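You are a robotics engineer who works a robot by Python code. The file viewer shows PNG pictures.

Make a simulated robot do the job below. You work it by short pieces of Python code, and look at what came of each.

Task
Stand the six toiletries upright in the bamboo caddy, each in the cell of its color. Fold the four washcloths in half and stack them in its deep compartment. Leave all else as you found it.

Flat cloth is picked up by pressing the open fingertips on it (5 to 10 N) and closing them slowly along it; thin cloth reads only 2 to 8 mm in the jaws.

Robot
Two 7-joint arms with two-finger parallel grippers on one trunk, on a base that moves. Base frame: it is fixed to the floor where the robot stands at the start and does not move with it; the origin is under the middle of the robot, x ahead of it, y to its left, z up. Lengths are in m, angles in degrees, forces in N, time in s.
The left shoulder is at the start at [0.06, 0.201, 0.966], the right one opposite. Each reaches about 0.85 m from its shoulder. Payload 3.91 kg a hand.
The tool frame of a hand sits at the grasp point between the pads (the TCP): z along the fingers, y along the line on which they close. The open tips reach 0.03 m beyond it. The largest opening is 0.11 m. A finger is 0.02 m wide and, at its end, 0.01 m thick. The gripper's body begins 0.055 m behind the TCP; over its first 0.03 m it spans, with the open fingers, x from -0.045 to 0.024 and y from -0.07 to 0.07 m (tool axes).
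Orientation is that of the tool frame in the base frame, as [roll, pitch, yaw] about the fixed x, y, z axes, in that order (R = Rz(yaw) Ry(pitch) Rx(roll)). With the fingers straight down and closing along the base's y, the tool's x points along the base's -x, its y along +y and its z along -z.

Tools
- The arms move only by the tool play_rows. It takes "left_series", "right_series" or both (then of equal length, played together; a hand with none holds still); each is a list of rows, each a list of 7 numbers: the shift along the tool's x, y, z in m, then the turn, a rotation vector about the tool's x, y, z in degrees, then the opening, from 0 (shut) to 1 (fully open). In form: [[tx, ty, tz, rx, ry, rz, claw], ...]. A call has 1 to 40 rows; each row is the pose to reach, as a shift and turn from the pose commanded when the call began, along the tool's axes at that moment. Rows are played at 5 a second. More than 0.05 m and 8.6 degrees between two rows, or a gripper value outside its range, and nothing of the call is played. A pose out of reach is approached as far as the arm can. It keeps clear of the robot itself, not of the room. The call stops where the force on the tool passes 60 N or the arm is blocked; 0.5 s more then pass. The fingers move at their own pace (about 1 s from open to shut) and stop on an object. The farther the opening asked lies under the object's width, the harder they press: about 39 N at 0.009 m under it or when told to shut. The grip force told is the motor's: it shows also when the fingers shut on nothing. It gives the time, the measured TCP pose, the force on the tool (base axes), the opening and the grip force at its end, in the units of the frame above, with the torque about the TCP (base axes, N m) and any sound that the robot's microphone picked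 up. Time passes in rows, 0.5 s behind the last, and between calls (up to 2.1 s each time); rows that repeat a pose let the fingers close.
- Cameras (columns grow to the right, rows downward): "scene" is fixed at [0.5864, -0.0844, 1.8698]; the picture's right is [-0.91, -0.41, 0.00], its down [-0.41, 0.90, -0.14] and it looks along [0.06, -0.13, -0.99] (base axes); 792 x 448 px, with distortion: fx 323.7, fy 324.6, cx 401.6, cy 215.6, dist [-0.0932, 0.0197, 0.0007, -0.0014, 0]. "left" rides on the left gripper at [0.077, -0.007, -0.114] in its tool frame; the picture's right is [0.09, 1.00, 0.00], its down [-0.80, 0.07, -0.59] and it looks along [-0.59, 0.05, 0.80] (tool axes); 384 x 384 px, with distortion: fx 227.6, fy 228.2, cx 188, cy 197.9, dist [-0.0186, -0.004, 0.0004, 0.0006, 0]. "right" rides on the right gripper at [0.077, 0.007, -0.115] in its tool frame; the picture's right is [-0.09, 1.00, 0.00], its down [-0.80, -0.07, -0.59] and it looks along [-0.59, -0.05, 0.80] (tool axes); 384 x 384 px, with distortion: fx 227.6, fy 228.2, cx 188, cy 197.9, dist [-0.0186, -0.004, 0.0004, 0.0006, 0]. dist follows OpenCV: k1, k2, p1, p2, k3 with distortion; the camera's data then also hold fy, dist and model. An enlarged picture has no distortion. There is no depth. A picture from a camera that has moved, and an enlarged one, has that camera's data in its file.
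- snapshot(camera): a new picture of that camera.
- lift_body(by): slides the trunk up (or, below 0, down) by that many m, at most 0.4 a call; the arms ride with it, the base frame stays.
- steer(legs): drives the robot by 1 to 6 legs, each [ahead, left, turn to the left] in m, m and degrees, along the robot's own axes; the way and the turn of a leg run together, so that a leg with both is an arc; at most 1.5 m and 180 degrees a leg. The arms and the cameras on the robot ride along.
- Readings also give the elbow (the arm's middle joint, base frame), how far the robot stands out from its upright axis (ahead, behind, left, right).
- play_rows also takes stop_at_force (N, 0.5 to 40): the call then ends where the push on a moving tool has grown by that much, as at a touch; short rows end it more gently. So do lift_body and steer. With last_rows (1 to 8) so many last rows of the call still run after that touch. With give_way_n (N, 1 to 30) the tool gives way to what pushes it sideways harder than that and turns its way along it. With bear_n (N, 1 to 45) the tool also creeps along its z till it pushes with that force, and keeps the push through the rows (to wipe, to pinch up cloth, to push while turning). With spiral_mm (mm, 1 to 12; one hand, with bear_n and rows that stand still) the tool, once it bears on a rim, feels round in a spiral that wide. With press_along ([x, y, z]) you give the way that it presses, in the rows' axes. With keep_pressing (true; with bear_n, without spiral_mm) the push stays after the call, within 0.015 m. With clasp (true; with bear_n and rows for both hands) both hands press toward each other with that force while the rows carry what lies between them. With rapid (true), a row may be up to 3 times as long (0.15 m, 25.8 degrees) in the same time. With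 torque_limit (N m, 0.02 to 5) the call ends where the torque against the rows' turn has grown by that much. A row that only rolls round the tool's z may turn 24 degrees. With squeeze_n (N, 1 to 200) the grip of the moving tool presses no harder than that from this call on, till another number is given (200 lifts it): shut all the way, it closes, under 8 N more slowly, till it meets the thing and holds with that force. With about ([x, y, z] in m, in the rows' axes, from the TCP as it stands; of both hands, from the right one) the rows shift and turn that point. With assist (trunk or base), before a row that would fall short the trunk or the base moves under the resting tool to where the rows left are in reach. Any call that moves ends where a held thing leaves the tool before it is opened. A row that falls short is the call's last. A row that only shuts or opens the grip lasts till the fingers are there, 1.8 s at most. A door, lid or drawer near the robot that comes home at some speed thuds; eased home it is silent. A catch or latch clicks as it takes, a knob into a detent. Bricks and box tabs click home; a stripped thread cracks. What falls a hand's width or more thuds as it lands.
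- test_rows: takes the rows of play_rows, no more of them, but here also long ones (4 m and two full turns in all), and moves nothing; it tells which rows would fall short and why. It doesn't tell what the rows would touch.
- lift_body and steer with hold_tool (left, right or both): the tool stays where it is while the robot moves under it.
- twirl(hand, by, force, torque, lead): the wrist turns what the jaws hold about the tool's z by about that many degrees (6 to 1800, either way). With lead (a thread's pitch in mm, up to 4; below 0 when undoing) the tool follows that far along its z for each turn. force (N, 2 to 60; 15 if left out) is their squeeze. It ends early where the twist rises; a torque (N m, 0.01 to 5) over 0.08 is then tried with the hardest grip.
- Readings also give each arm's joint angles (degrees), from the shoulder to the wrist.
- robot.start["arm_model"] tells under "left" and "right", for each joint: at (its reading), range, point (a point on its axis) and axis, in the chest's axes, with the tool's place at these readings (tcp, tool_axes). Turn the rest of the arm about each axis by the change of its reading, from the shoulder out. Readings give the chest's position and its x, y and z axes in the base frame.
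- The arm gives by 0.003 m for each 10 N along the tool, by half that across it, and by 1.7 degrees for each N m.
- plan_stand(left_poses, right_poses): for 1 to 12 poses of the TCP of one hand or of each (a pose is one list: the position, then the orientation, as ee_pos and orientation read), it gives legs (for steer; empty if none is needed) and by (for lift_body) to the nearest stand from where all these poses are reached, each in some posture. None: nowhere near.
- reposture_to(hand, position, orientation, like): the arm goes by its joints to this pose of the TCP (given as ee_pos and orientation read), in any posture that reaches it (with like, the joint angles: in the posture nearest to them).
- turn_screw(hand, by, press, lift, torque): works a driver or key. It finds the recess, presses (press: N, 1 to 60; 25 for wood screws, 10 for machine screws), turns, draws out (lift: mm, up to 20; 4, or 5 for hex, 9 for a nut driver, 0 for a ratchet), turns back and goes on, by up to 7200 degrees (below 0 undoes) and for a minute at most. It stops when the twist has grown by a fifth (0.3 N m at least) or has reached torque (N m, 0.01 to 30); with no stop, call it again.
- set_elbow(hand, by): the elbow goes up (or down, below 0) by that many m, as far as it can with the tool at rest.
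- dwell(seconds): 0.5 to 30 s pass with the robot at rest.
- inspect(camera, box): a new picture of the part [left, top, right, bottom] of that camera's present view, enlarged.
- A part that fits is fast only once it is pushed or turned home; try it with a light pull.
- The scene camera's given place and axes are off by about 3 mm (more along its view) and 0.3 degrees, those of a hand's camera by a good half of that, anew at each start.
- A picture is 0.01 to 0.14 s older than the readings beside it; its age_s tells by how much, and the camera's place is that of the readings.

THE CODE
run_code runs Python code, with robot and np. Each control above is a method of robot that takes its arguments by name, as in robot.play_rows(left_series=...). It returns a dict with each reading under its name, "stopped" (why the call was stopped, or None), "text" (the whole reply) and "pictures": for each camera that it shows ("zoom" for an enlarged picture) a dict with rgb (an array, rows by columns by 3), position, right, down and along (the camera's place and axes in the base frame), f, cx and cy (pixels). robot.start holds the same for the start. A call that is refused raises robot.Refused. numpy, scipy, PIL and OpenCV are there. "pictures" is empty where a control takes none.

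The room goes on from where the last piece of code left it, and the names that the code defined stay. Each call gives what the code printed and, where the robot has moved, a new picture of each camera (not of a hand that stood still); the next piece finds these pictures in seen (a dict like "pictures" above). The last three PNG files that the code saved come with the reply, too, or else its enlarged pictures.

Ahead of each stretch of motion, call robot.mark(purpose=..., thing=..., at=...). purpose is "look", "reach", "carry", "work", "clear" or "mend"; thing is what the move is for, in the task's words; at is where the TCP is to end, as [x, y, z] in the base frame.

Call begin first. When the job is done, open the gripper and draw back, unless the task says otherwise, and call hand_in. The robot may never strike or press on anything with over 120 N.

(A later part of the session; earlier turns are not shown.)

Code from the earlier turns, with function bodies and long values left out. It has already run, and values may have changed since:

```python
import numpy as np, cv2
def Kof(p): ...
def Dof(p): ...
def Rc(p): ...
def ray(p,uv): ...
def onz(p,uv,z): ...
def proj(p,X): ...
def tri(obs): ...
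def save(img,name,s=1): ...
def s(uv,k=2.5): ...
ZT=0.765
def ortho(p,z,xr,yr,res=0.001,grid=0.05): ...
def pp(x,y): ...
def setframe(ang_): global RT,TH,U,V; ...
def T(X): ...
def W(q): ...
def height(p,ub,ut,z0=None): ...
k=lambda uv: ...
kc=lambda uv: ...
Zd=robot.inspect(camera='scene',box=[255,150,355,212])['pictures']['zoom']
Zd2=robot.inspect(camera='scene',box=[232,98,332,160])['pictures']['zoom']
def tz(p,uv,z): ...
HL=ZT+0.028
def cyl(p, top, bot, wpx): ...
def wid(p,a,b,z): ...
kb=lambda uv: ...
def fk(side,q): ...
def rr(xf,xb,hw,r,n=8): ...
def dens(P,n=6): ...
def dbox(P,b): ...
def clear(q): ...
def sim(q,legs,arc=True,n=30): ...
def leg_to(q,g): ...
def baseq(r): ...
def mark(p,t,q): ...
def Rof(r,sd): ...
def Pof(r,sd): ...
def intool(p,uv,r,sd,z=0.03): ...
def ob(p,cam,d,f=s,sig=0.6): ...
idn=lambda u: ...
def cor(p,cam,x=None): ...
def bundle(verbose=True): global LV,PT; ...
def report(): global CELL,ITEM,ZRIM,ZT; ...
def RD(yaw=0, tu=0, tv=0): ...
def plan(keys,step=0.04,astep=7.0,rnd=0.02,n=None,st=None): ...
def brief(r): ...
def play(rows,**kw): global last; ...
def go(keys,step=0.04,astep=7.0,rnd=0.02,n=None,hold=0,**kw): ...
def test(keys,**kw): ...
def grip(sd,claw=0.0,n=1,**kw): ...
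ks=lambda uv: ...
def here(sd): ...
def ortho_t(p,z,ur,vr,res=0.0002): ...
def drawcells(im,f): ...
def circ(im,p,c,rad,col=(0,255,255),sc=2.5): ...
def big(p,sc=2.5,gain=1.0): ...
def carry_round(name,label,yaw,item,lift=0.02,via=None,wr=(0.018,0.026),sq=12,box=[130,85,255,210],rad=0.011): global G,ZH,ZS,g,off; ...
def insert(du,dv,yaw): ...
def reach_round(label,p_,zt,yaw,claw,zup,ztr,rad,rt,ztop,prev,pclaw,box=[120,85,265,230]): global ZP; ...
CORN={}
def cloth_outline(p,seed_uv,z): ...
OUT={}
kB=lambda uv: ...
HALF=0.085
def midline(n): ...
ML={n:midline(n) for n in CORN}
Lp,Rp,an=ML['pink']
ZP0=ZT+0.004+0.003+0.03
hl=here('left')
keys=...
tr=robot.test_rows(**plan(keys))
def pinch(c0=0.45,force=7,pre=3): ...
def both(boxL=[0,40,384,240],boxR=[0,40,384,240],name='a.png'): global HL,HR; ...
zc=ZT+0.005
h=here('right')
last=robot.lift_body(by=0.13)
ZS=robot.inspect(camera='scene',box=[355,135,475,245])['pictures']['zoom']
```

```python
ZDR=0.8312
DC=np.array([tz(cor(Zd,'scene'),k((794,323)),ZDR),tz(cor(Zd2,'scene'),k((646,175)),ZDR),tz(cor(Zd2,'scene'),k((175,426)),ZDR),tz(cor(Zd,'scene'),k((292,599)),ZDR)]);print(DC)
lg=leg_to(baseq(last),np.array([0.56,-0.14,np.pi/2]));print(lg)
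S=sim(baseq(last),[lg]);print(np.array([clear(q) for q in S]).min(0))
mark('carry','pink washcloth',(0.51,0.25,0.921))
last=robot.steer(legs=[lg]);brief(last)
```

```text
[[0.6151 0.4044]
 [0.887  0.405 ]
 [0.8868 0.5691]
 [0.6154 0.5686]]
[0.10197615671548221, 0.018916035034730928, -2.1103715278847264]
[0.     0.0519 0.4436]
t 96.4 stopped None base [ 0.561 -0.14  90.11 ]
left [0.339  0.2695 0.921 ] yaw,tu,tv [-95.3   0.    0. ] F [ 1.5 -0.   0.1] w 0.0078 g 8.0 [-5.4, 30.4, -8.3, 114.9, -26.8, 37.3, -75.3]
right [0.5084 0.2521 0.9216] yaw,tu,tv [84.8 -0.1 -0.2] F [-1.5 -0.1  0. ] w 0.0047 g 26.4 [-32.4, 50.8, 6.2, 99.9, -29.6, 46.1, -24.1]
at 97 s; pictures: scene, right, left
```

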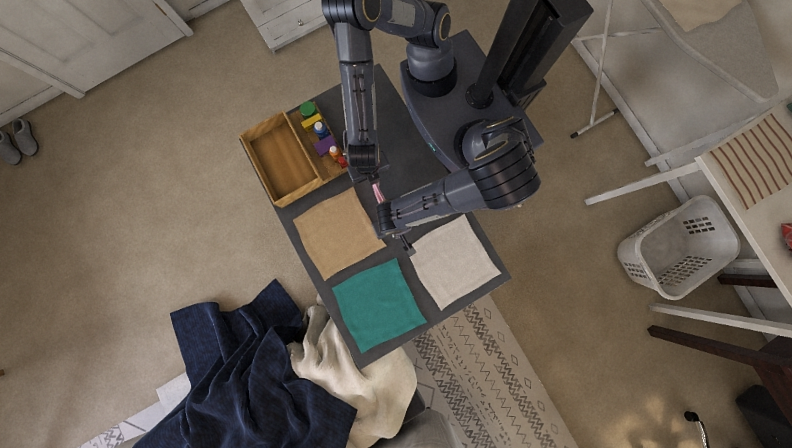

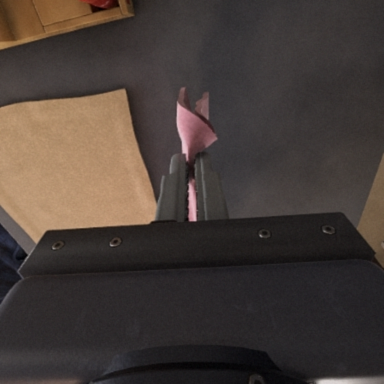

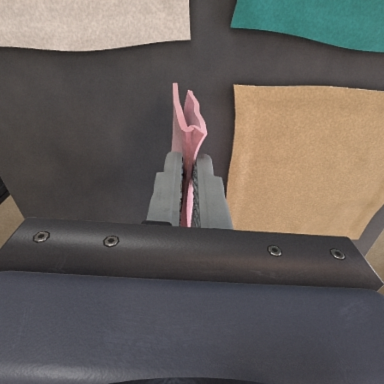

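```python
UC=0.751
def pair(uc,v,zt,tilt=0,yaw=0,half=0.083,claw=0,tv=(0,0)):
    e=np.array([np.cos(np.radians(yaw)),np.sin(np.radians(yaw)),0]);out={}
    for sd,sg,t_ in(('left',-1,tv[0]),('right',1,tv[1])):
        R=RD(sg*90+yaw,tilt,t_);z=(RT.T@R)[:,2];out[sd]=(np.array([uc,v,zt])+sg*half*e-0.03*z,R,claw)
    return out
def pk(*ps): return {sd:[p[sd] for p in ps] for sd in('left','right')}
kA=pk(pair(0.45,0.40,0.955,8,-2),pair(0.62,0.53,0.965,22),pair(UC,0.592,0.958,33),pair(UC,0.590,0.91,33))
kB=pk(pair(UC,0.54,0.875,27),pair(UC,0.485,0.82,18),pair(UC,0.452,0.779,10))
print(robot.test_rows(**plan({sd:kA[sd]+kB[sd] for sd in kA}))['text'])
```

```text
every row is in reach
at 99 s; pictures: scene
```

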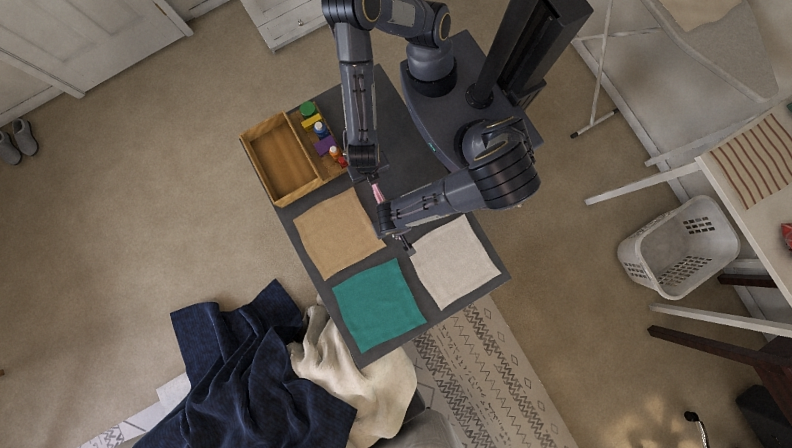

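```python
kA=pk(pair(0.45,0.40,0.955,8,-2),pair(0.62,0.53,0.965,22),pair(UC,0.592,0.955,33))
mark('carry','pink washcloth',pair(UC,0.452,0.779,10)['right'][0])
go(kA,step=0.03,rnd=0.03)
both([60,20,330,260],[60,20,330,260])
def cad(name='b.png'):
    global ZS
    ZS=robot.inspect(camera='scene',box=[215,95,355,225])['pictures']['zoom'];save(big(ZS,2.2,1.1)[:,300:1440],name)
cad()
```

```text
t 104.2 stopped None base [ 0.56 -0.14 90.11]
left [0.6692 0.5751 0.9809] yaw,tu,tv [-89.9  33.    0.2] F [0.4 0.2 0. ] w 0.0075 g 7.8 [-32.2, 79.8, -9.1, 31.2, -30.0, 52.4, -48.8]
right [0.8341 0.5753 0.9803] yaw,tu,tv [90. 33.  0.] F [ 0.2 -0.2  0.4] w 0.0047 g 26.3 [8.9, 51.0, 7.7, 64.7, -36.9, 33.3, -76.2]
["left joints allow a turn about the tool's z of: [130.0, -230.0]", "right joints allow a turn about the tool's z of: [300.0, -110.0]"]
at 104 s; pictures: scene, right, left, a.png, b.png
```

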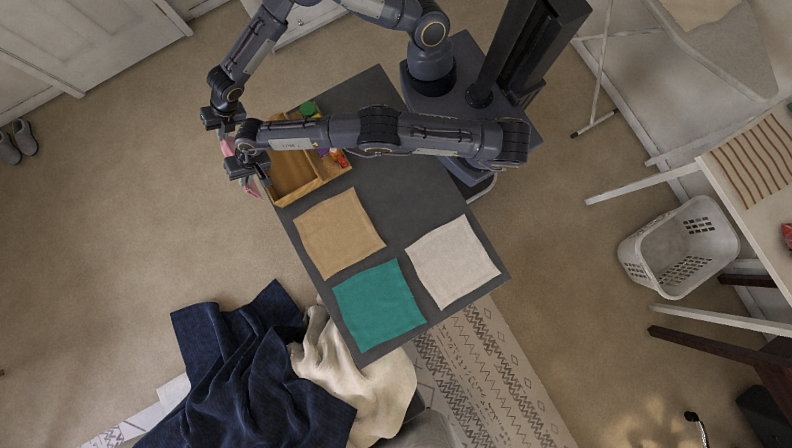

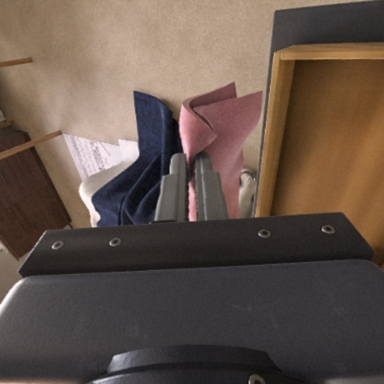

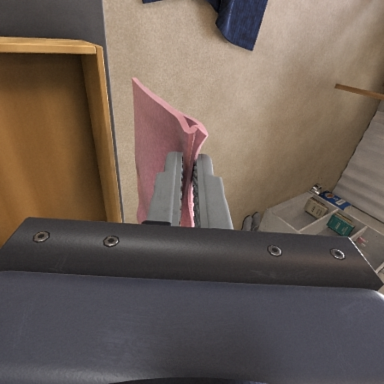

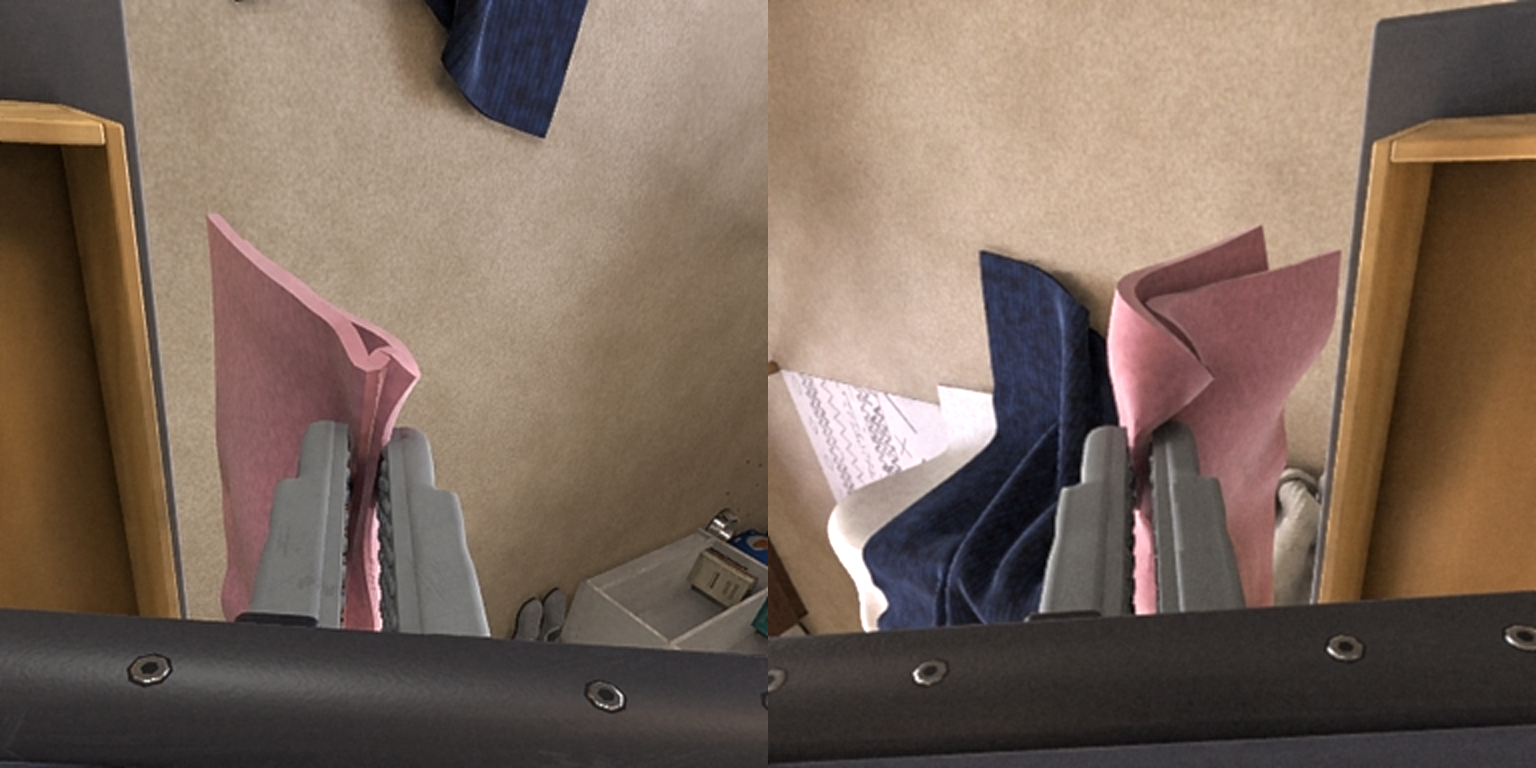

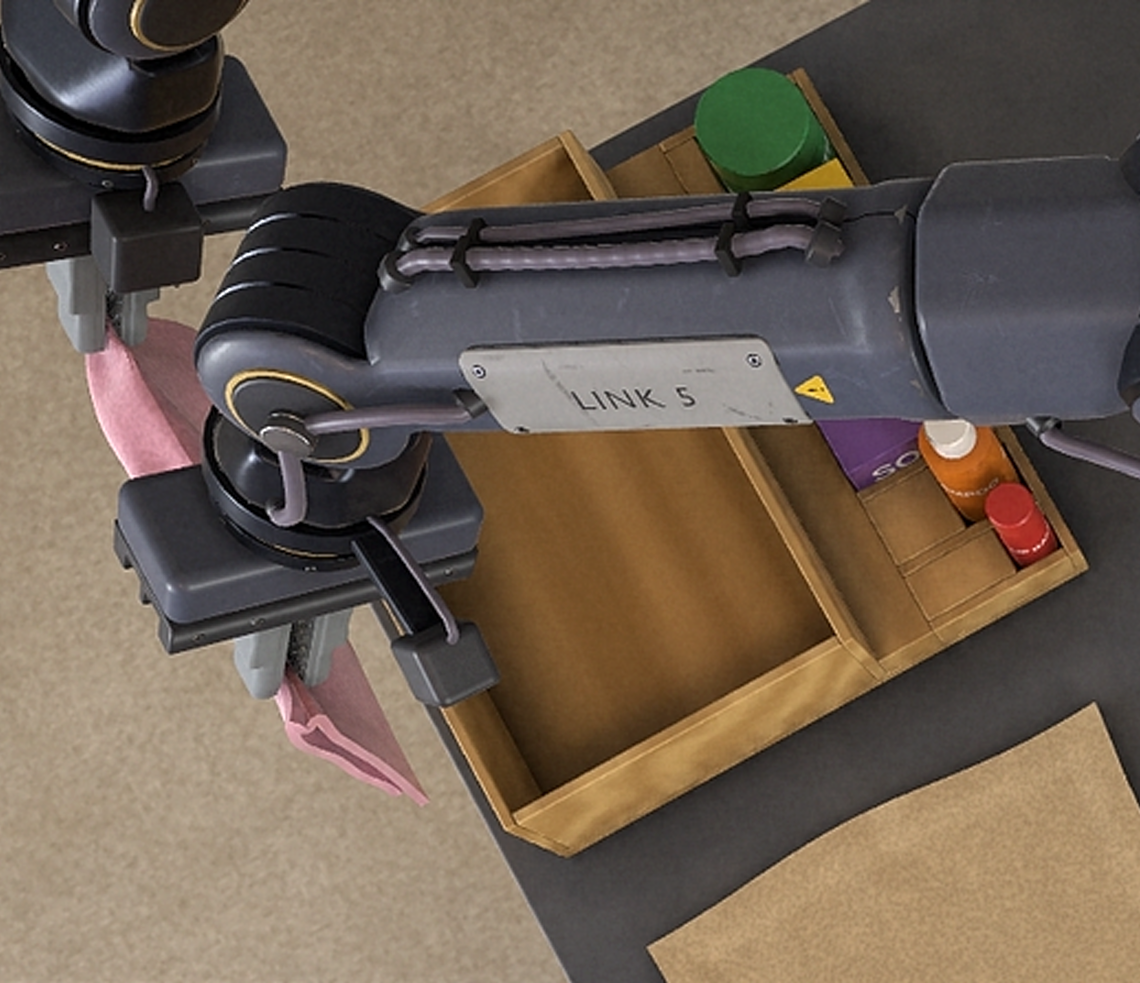

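```python
kS=lambda uv:s((uv[0]+300,uv[1]),2.2)
X,e=tri([(cor(HL,'left'),s((213,212),2)),(cor(ZS,'scene'),kS((426,802)))]);print('left corner',T(X),e)
print('right corners',T(onz(cor(HR,'right'),s((1341-768,251),2),X[2]))[:2],T(onz(cor(HR,'right'),s((1261-768,226),2),X[2]+.008))[:2])
go(pk(pair(UC,0.583,0.905,32),pair(UC,0.54,0.868,27),pair(UC,0.50,0.835,20)),step=0.016,rnd=0.012,stop_at_force=None) if False else go(pk(pair(UC,0.583,0.905,32),pair(UC,0.54,0.868,27),pair(UC,0.50,0.835,20)),step=0.016,rnd=0.012)
both([40,0,340,250],[40,0,340,250]);cad()
```

```text
left corner [0.6276 0.5909 0.862 ] [0.0006, 0.0006]
right corners [0.8663 0.5736] [0.8744 0.5971]
t 107.3 stopped None base [ 0.56 -0.14 90.11]
left [0.6676 0.4898 0.8634] yaw,tu,tv [-90.3  20.1  -0.2] F [0.3 0.4 0.2] w 0.0075 g 7.2 [-32.1, 79.5, -7.5, 51.4, -28.2, 44.6, -43.2]
right [0.8346 0.4895 0.8627] yaw,tu,tv [90.1 20.1  0. ] F [ 0.1 -0.2  0.2] w 0.0047 g 25.9 [10.8, 54.0, 2.8, 78.5, -38.4, 28.7, -72.3]
["left joints allow a turn about the tool's z of: [140.0, -250.0]", "right joints allow a turn about the tool's z of: [310.0, -110.0]"]
at 108 s; pictures: scene, right, left, a.png, b.png
```

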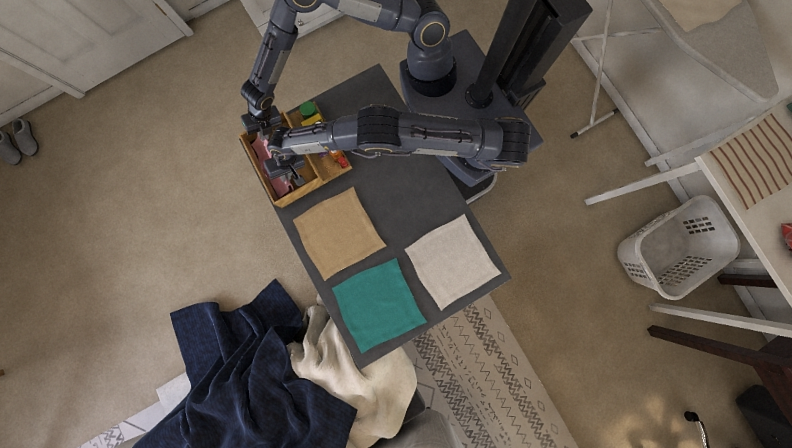

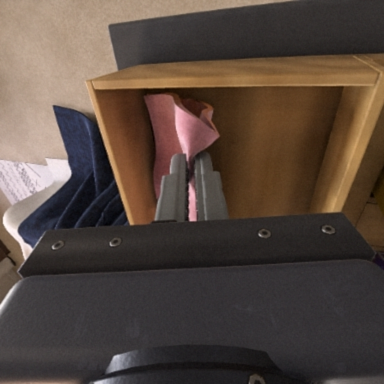

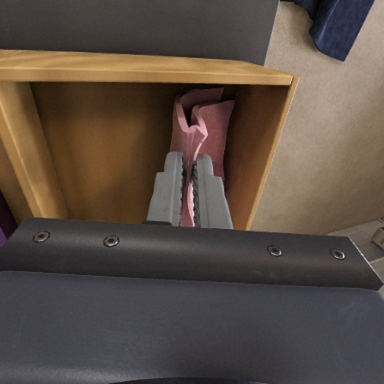

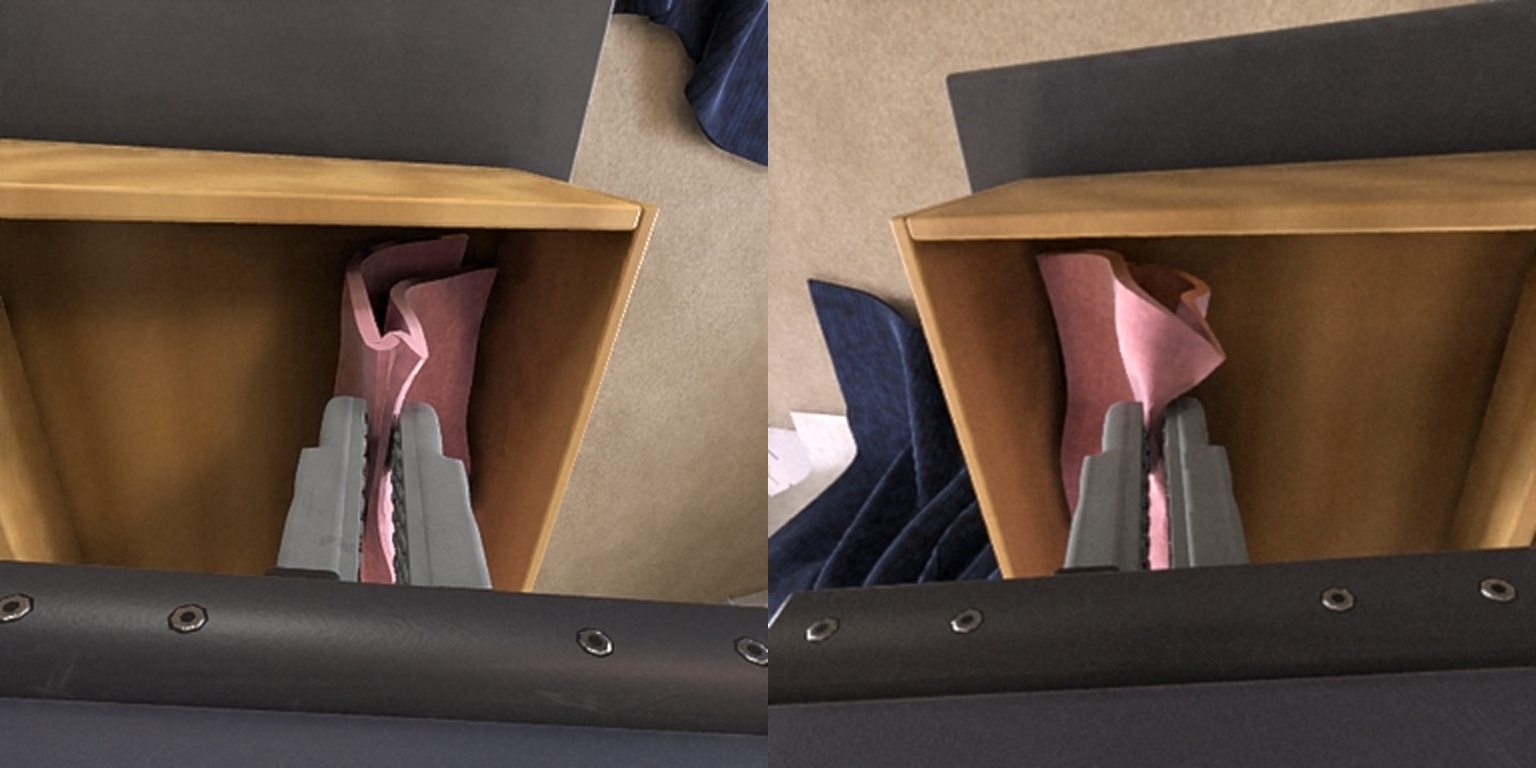

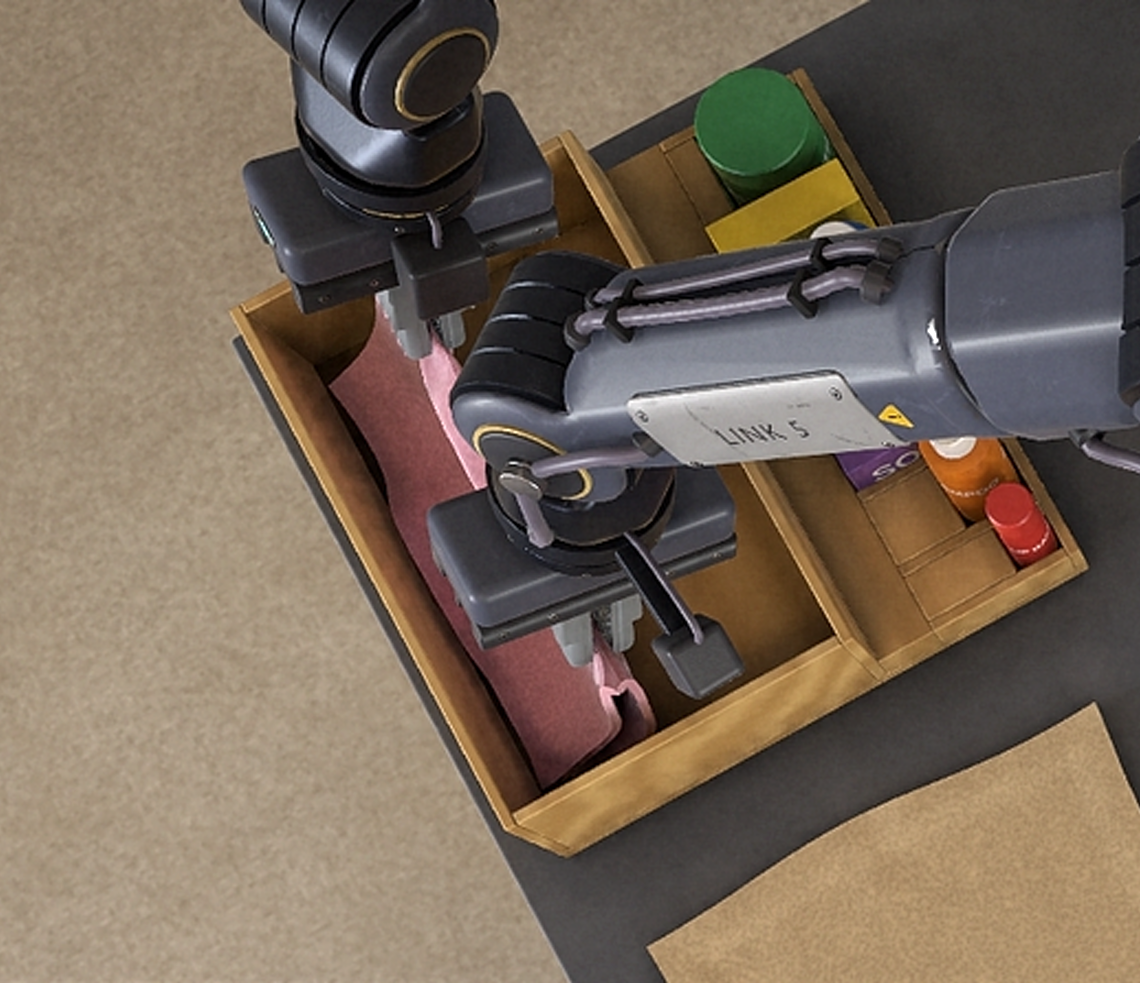

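```python
go(pk(pair(UC,0.466,0.803,14,half=0.084),pair(UC,0.447,0.779,10,half=0.084)),step=0.012,rnd=0.01,stop_at_force=8)
both([20,0,360,250],[20,0,360,250]);cad()
```

```text
t 111.4 stopped None base [ 0.56 -0.14 90.11]
left [0.6669 0.4415 0.8083] yaw,tu,tv [-89.9  10.3   0. ] F [0.3 0.6 0.5] w 0.0075 g 7.7 [-30.2, 82.6, -4.3, 54.3, -25.5, 46.6, -44.0]
right [0.8344 0.4421 0.8089] yaw,tu,tv [89.8  9.8  0.2] F [-0.3  0.2  0.6] w 0.0047 g 25.6 [12.7, 58.0, 2.5, 80.2, -37.2, 33.0, -73.1]
["left joints allow a turn about the tool's z of: [140.0, -250.0]", "right joints allow a turn about the tool's z of: [310.0, -110.0]"]
at 111 s; pictures: scene, right, left, a.png, b.png
```

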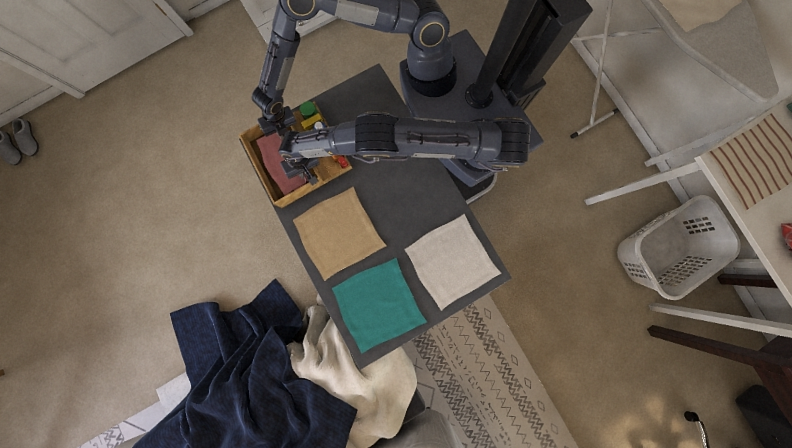

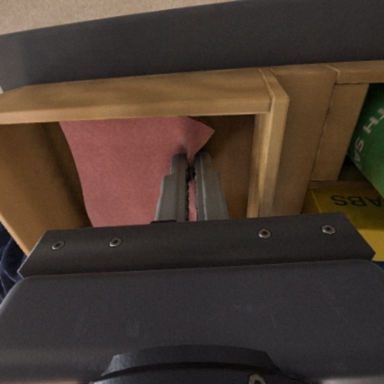

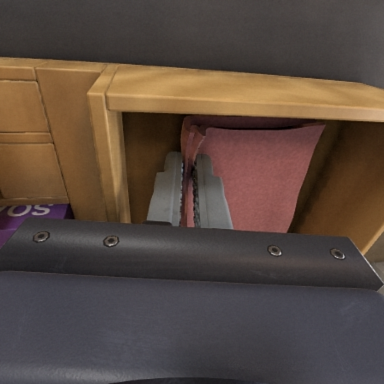

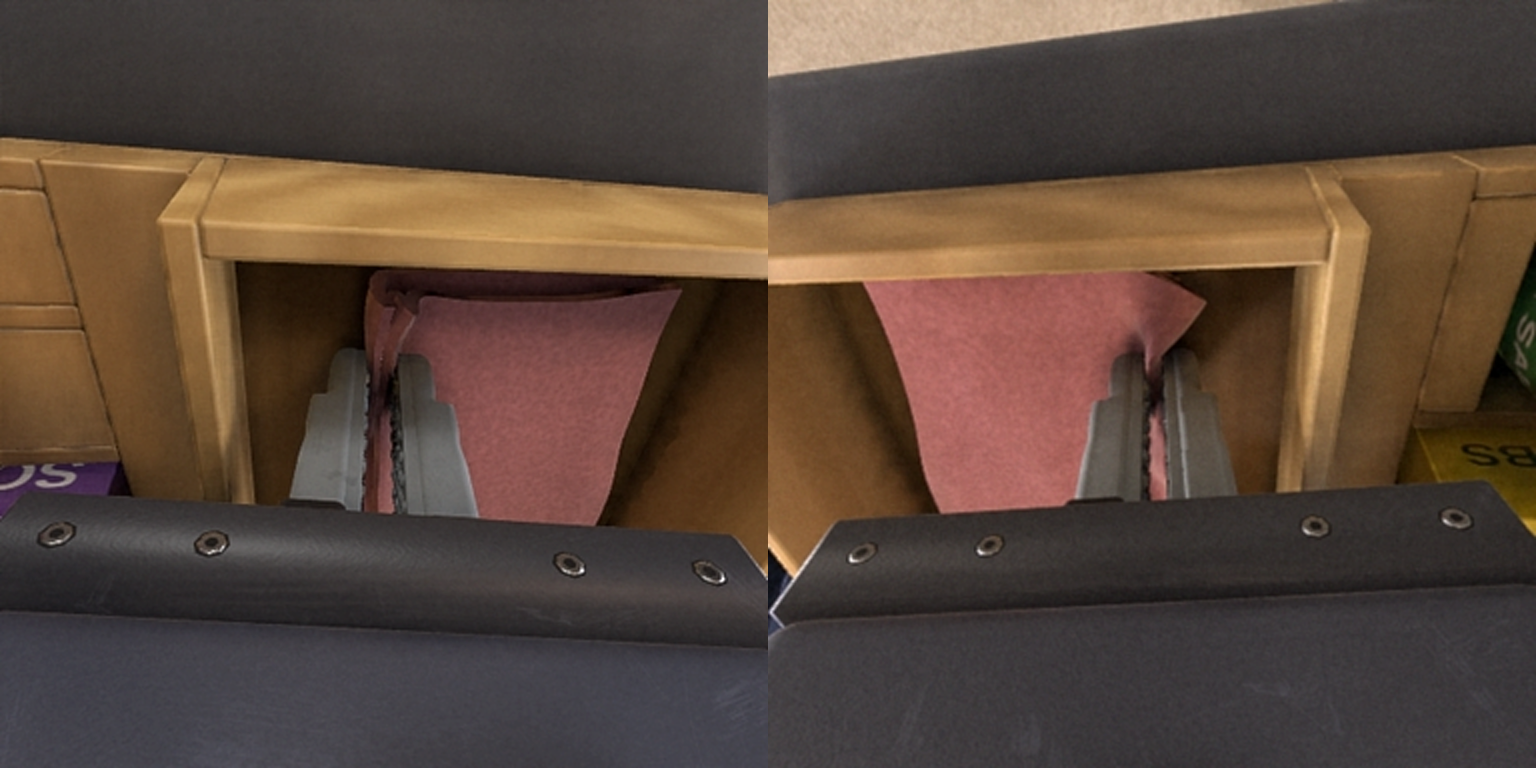

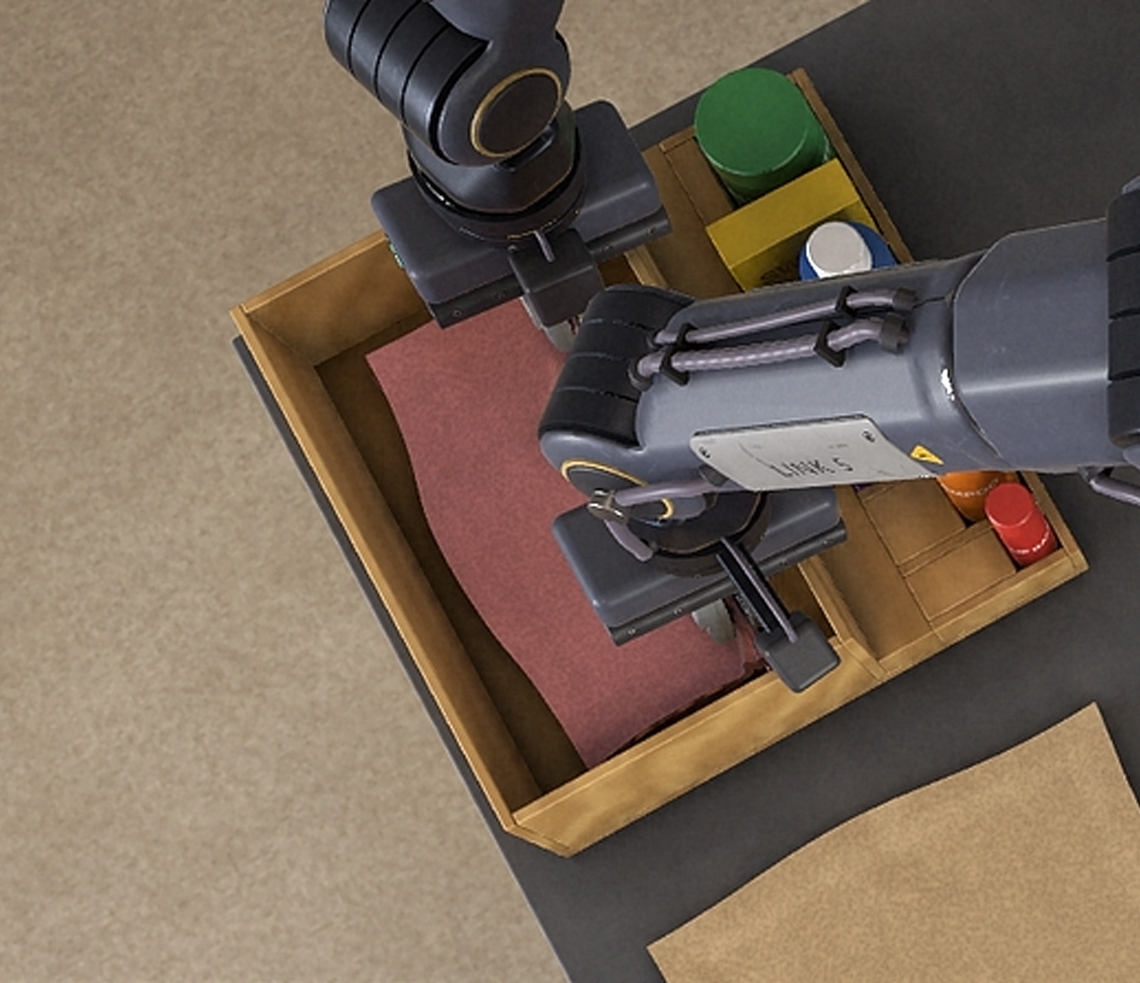

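```python
mark('clear','pink washcloth',(UC+0.084,0.455,0.895))
play({'left_series':[[0,0,0,0,0,0,c] for c in(0.13,0.22)],'right_series':[[0,0,0,0,0,0,c] for c in(0.13,0.22)]})
go(pk(pair(UC,0.443,0.805,7,half=0.084,claw=0.22),pair(UC,0.447,0.868,0,half=0.084,claw=0.25)),step=0.025,rnd=0.01)
both([20,0,360,250],[20,0,360,250]);cad()
```

```text
t 121.6 stopped None base [ 0.56 -0.14 90.11]
left [0.6669 0.4419 0.8087] yaw,tu,tv [-89.9  10.    0.3] F [-0.   0.2  0.2] w 0.0244 g 0.0 [-30.2, 82.8, -4.3, 53.7, -25.4, 47.3, -44.2]
right [0.8346 0.442  0.8086] yaw,tu,tv [89.8  9.9  0.2] F [ 0.2 -0.4  0.5] w 0.0247 g 0.1 [12.7, 58.0, 2.4, 80.3, -37.3, 32.8, -73.1]
["left joints allow a turn about the tool's z of: [140.0, -250.0]", "right joints allow a turn about the tool's z of: [310.0, -110.0]"]
t 123.2 stopped None base [ 0.56 -0.14 90.11]
left [0.6664 0.4468 0.8976] yaw,tu,tv [-89.9   0.2  -0.3] F [ 0.   0.  -0.1] w 0.0276 g 0.1 [-28.4, 78.9, 1.6, 42.2, -20.2, 69.6, -52.3]
right [0.8349 0.4466 0.8982] yaw,tu,tv [90.1  0.1 -0.2] F [ 0.4 -0.1  0.2] w 0.0276 g 0.1 [10.9, 52.7, 7.2, 71.1, -31.0, 57.8, -79.6]
["left joints allow a turn about the tool's z of: [130.0, -240.0]", "right joints allow a turn about the tool's z of: [300.0, -100.0]"]
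at 123 s; pictures: scene, right, left, a.png, b.png
```

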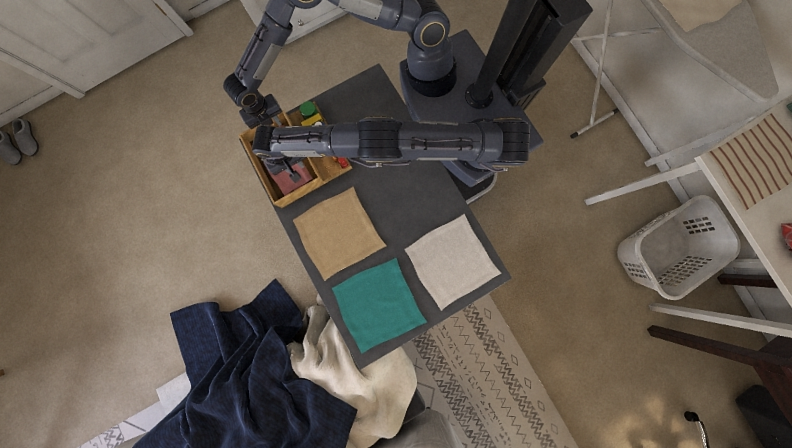

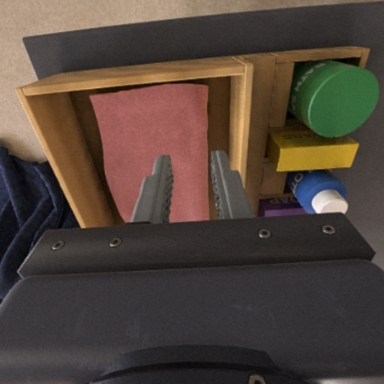

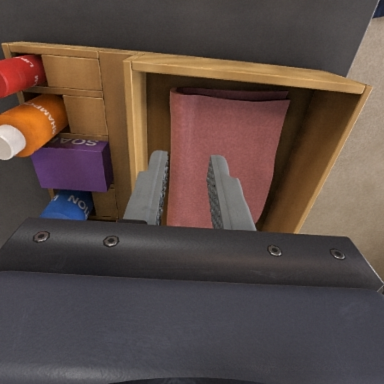

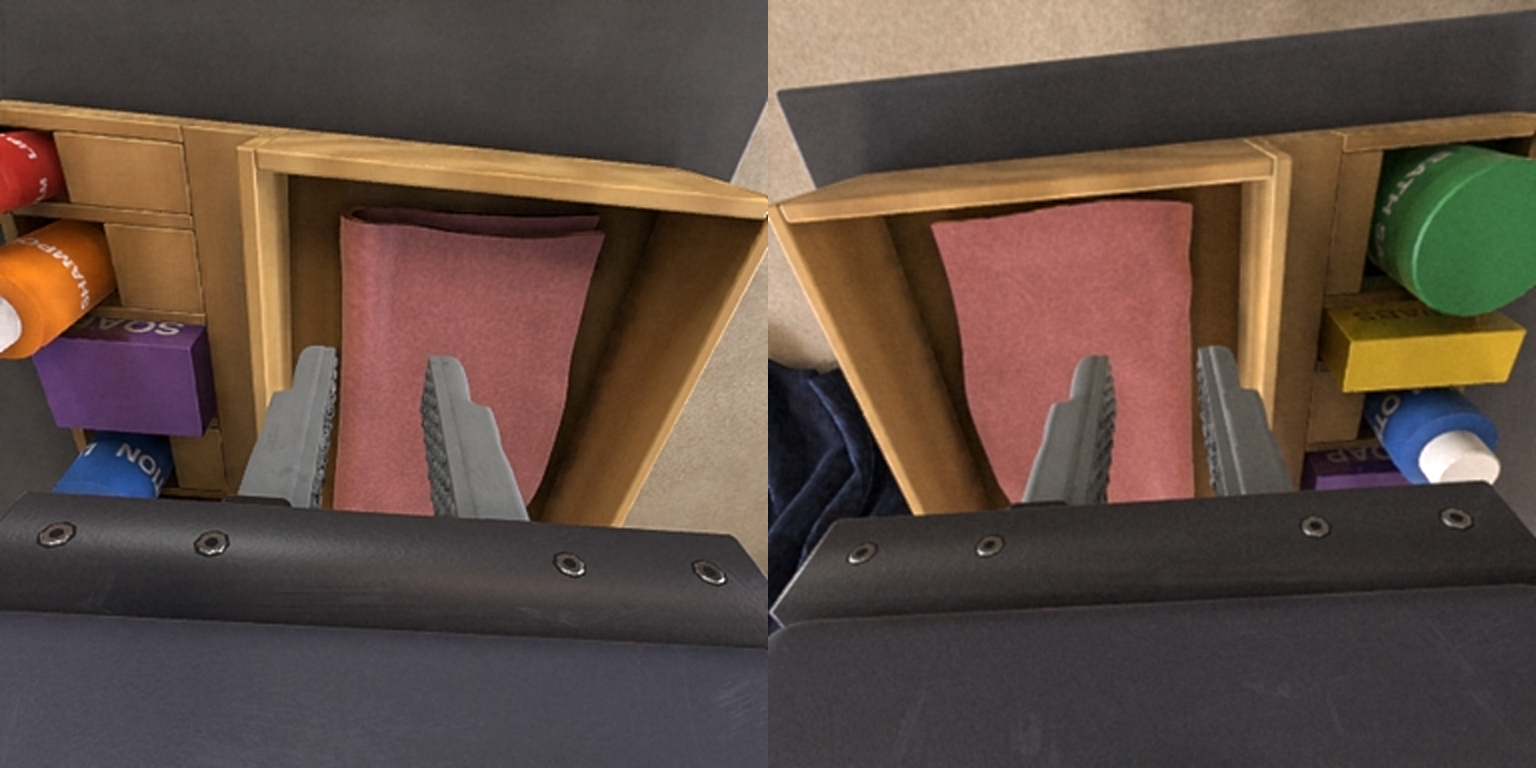

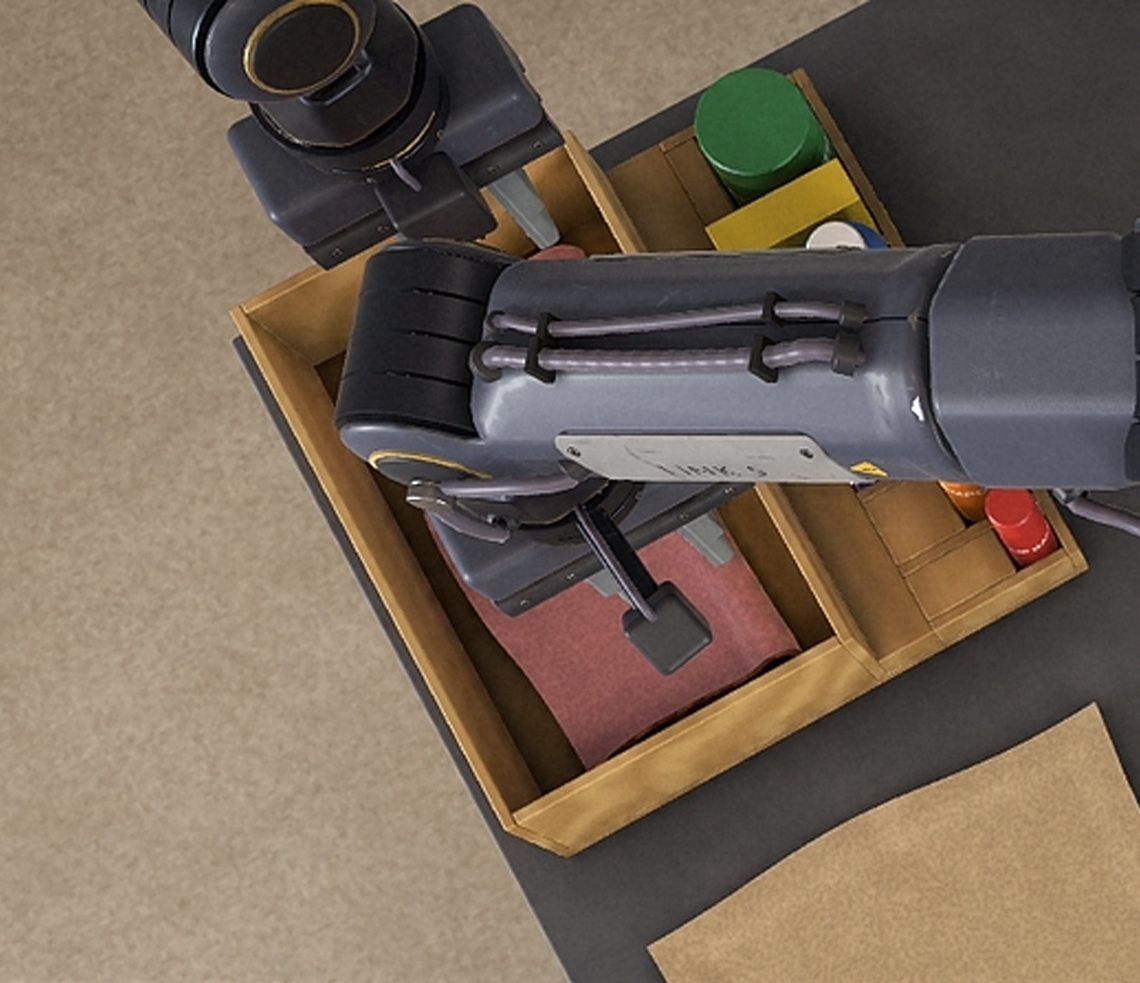

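```python
for a_,b_ in [((604,233),(586,769)),((343,214),(800,650))]:
    X,e=tri([(cor(HL,'left'),s(a_,2)),(cor(ZS,'scene'),kS(b_))]);print(T(X),e)
def tgt(n,zt,claw=0.45,tv=(0,0)):
    L,R,an=ML[n];m=(L+R)/2;return pair(m[0],m[1],zt,0,an,half=0.085,claw=claw,tv=tv)
ZTIP=0.7665
def above(n,zt,du=0,dv=0,claw=0.45):
    L,R,an=ML[n];m=(L+R)/2;return pair(m[0]+du,m[1]+dv,zt,0,an,half=0.085,claw=claw)
keys=pk(above('tan',0.872,0.03),above('tan',0.82),tgt('tan',ZTIP))
tr=robot.test_rows(**plan(keys));print(tr['text']);assert 'every row' in tr['text']
mark('reach','tan washcloth',keys['right'][-1][0])
go(keys,step=0.04,rnd=0.015);cad()
```

```text
[0.6343 0.5414 0.78  ] [0.0019, 0.0019]
[0.6343 0.4279 0.7847] [0.0003, 0.0003]
every row is in reach
t 126.9 stopped None base [ 0.56 -0.14 90.11]
left [0.346  0.4448 0.7964] yaw,tu,tv [-90.3  -0.1   0. ] F [-0.1  0.1  0.3] w 0.0494 g 0.0 [3.0, 65.5, -3.2, 70.1, -24.5, 45.5, -77.3]
right [0.5166 0.444  0.7972] yaw,tu,tv [89.6 -0.2  0. ] F [ 0.1 -0.4  0.6] w 0.0497 g 0.1 [-18.0, 82.3, 6.3, 51.7, -30.3, 57.0, -51.0]
["left joints allow a turn about the tool's z of: [110.0, -290.0]", "right joints allow a turn about the tool's z of: [250.0, -130.0]"]
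at 127 s; pictures: scene, right, left, b.png
```

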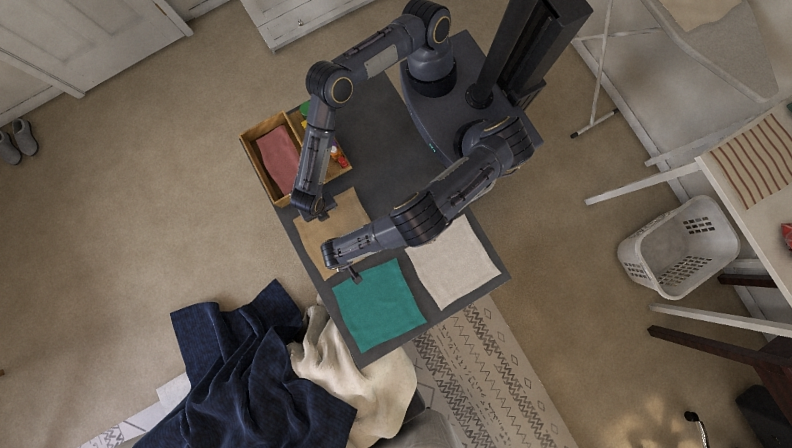

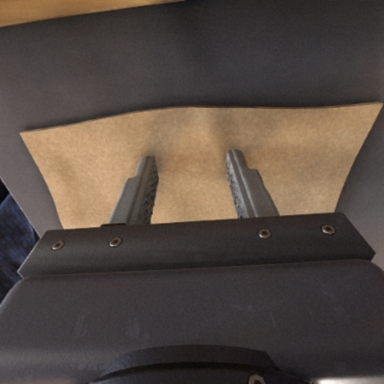

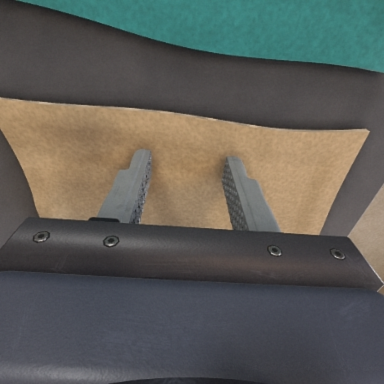

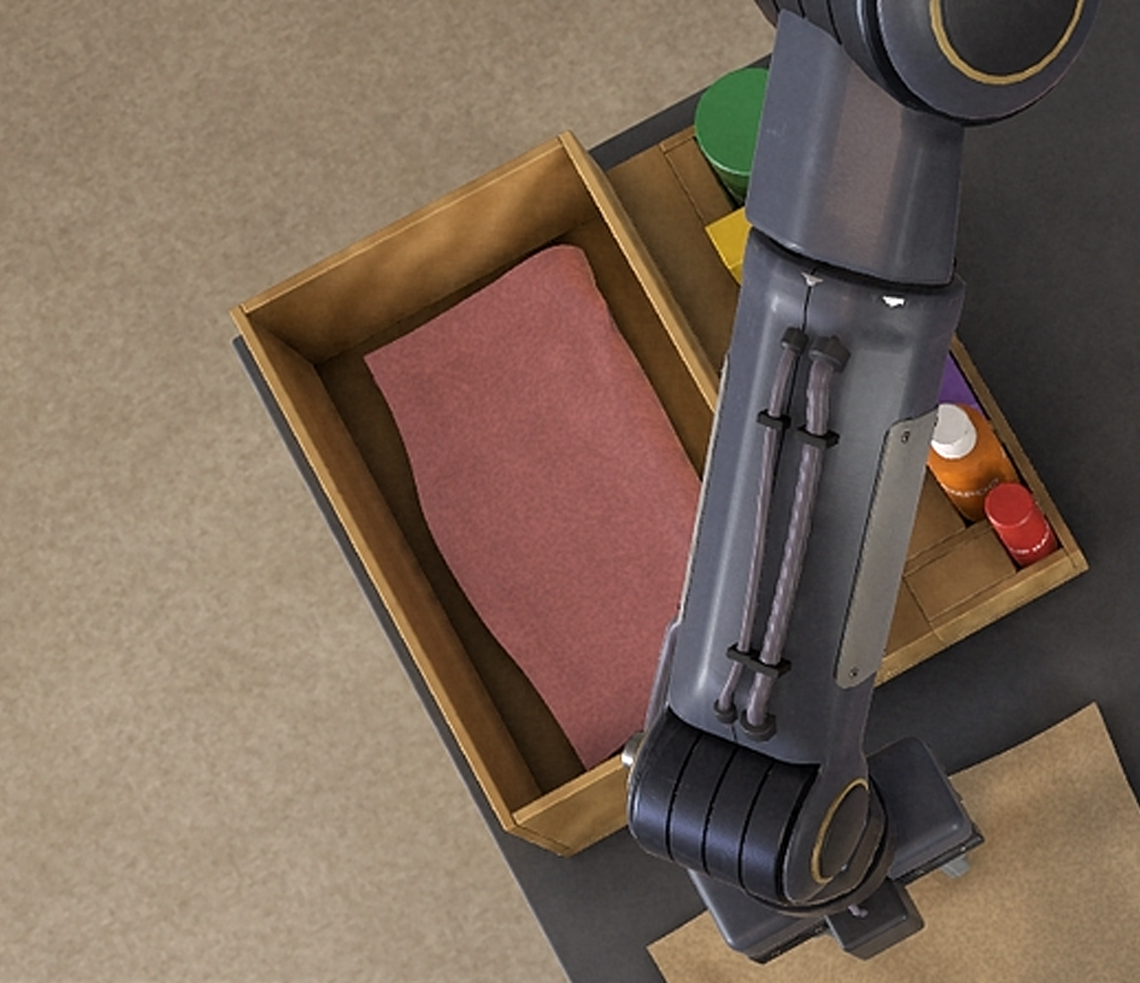

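```python
mark('work','tan washcloth',here('right'))
pinch(pre=4)
both([0,60,384,230],[0,60,384,230])
```

```text
t 135.2 stopped None base [ 0.56 -0.14 90.11]
left [0.3469 0.4473 0.7939] yaw,tu,tv [-90.2   0.1   0.2] F [0.2 3.5 7. ] w 0.0078 g 7.3 [2.9, 66.2, -3.2, 69.3, -24.5, 45.5, -77.0]
right [0.516  0.4445 0.7935] yaw,tu,tv [89.5  0.2  0.2] F [-0.8  0.2  6.6] w 0.0073 g 9.4 [-18.0, 82.8, 6.2, 51.6, -30.4, 56.4, -50.9]
["left joints allow a turn about the tool's z of: [110.0, -290.0]", "right joints allow a turn about the tool's z of: [250.0, -130.0]"]
at 135 s; pictures: scene, right, left, a.png
```

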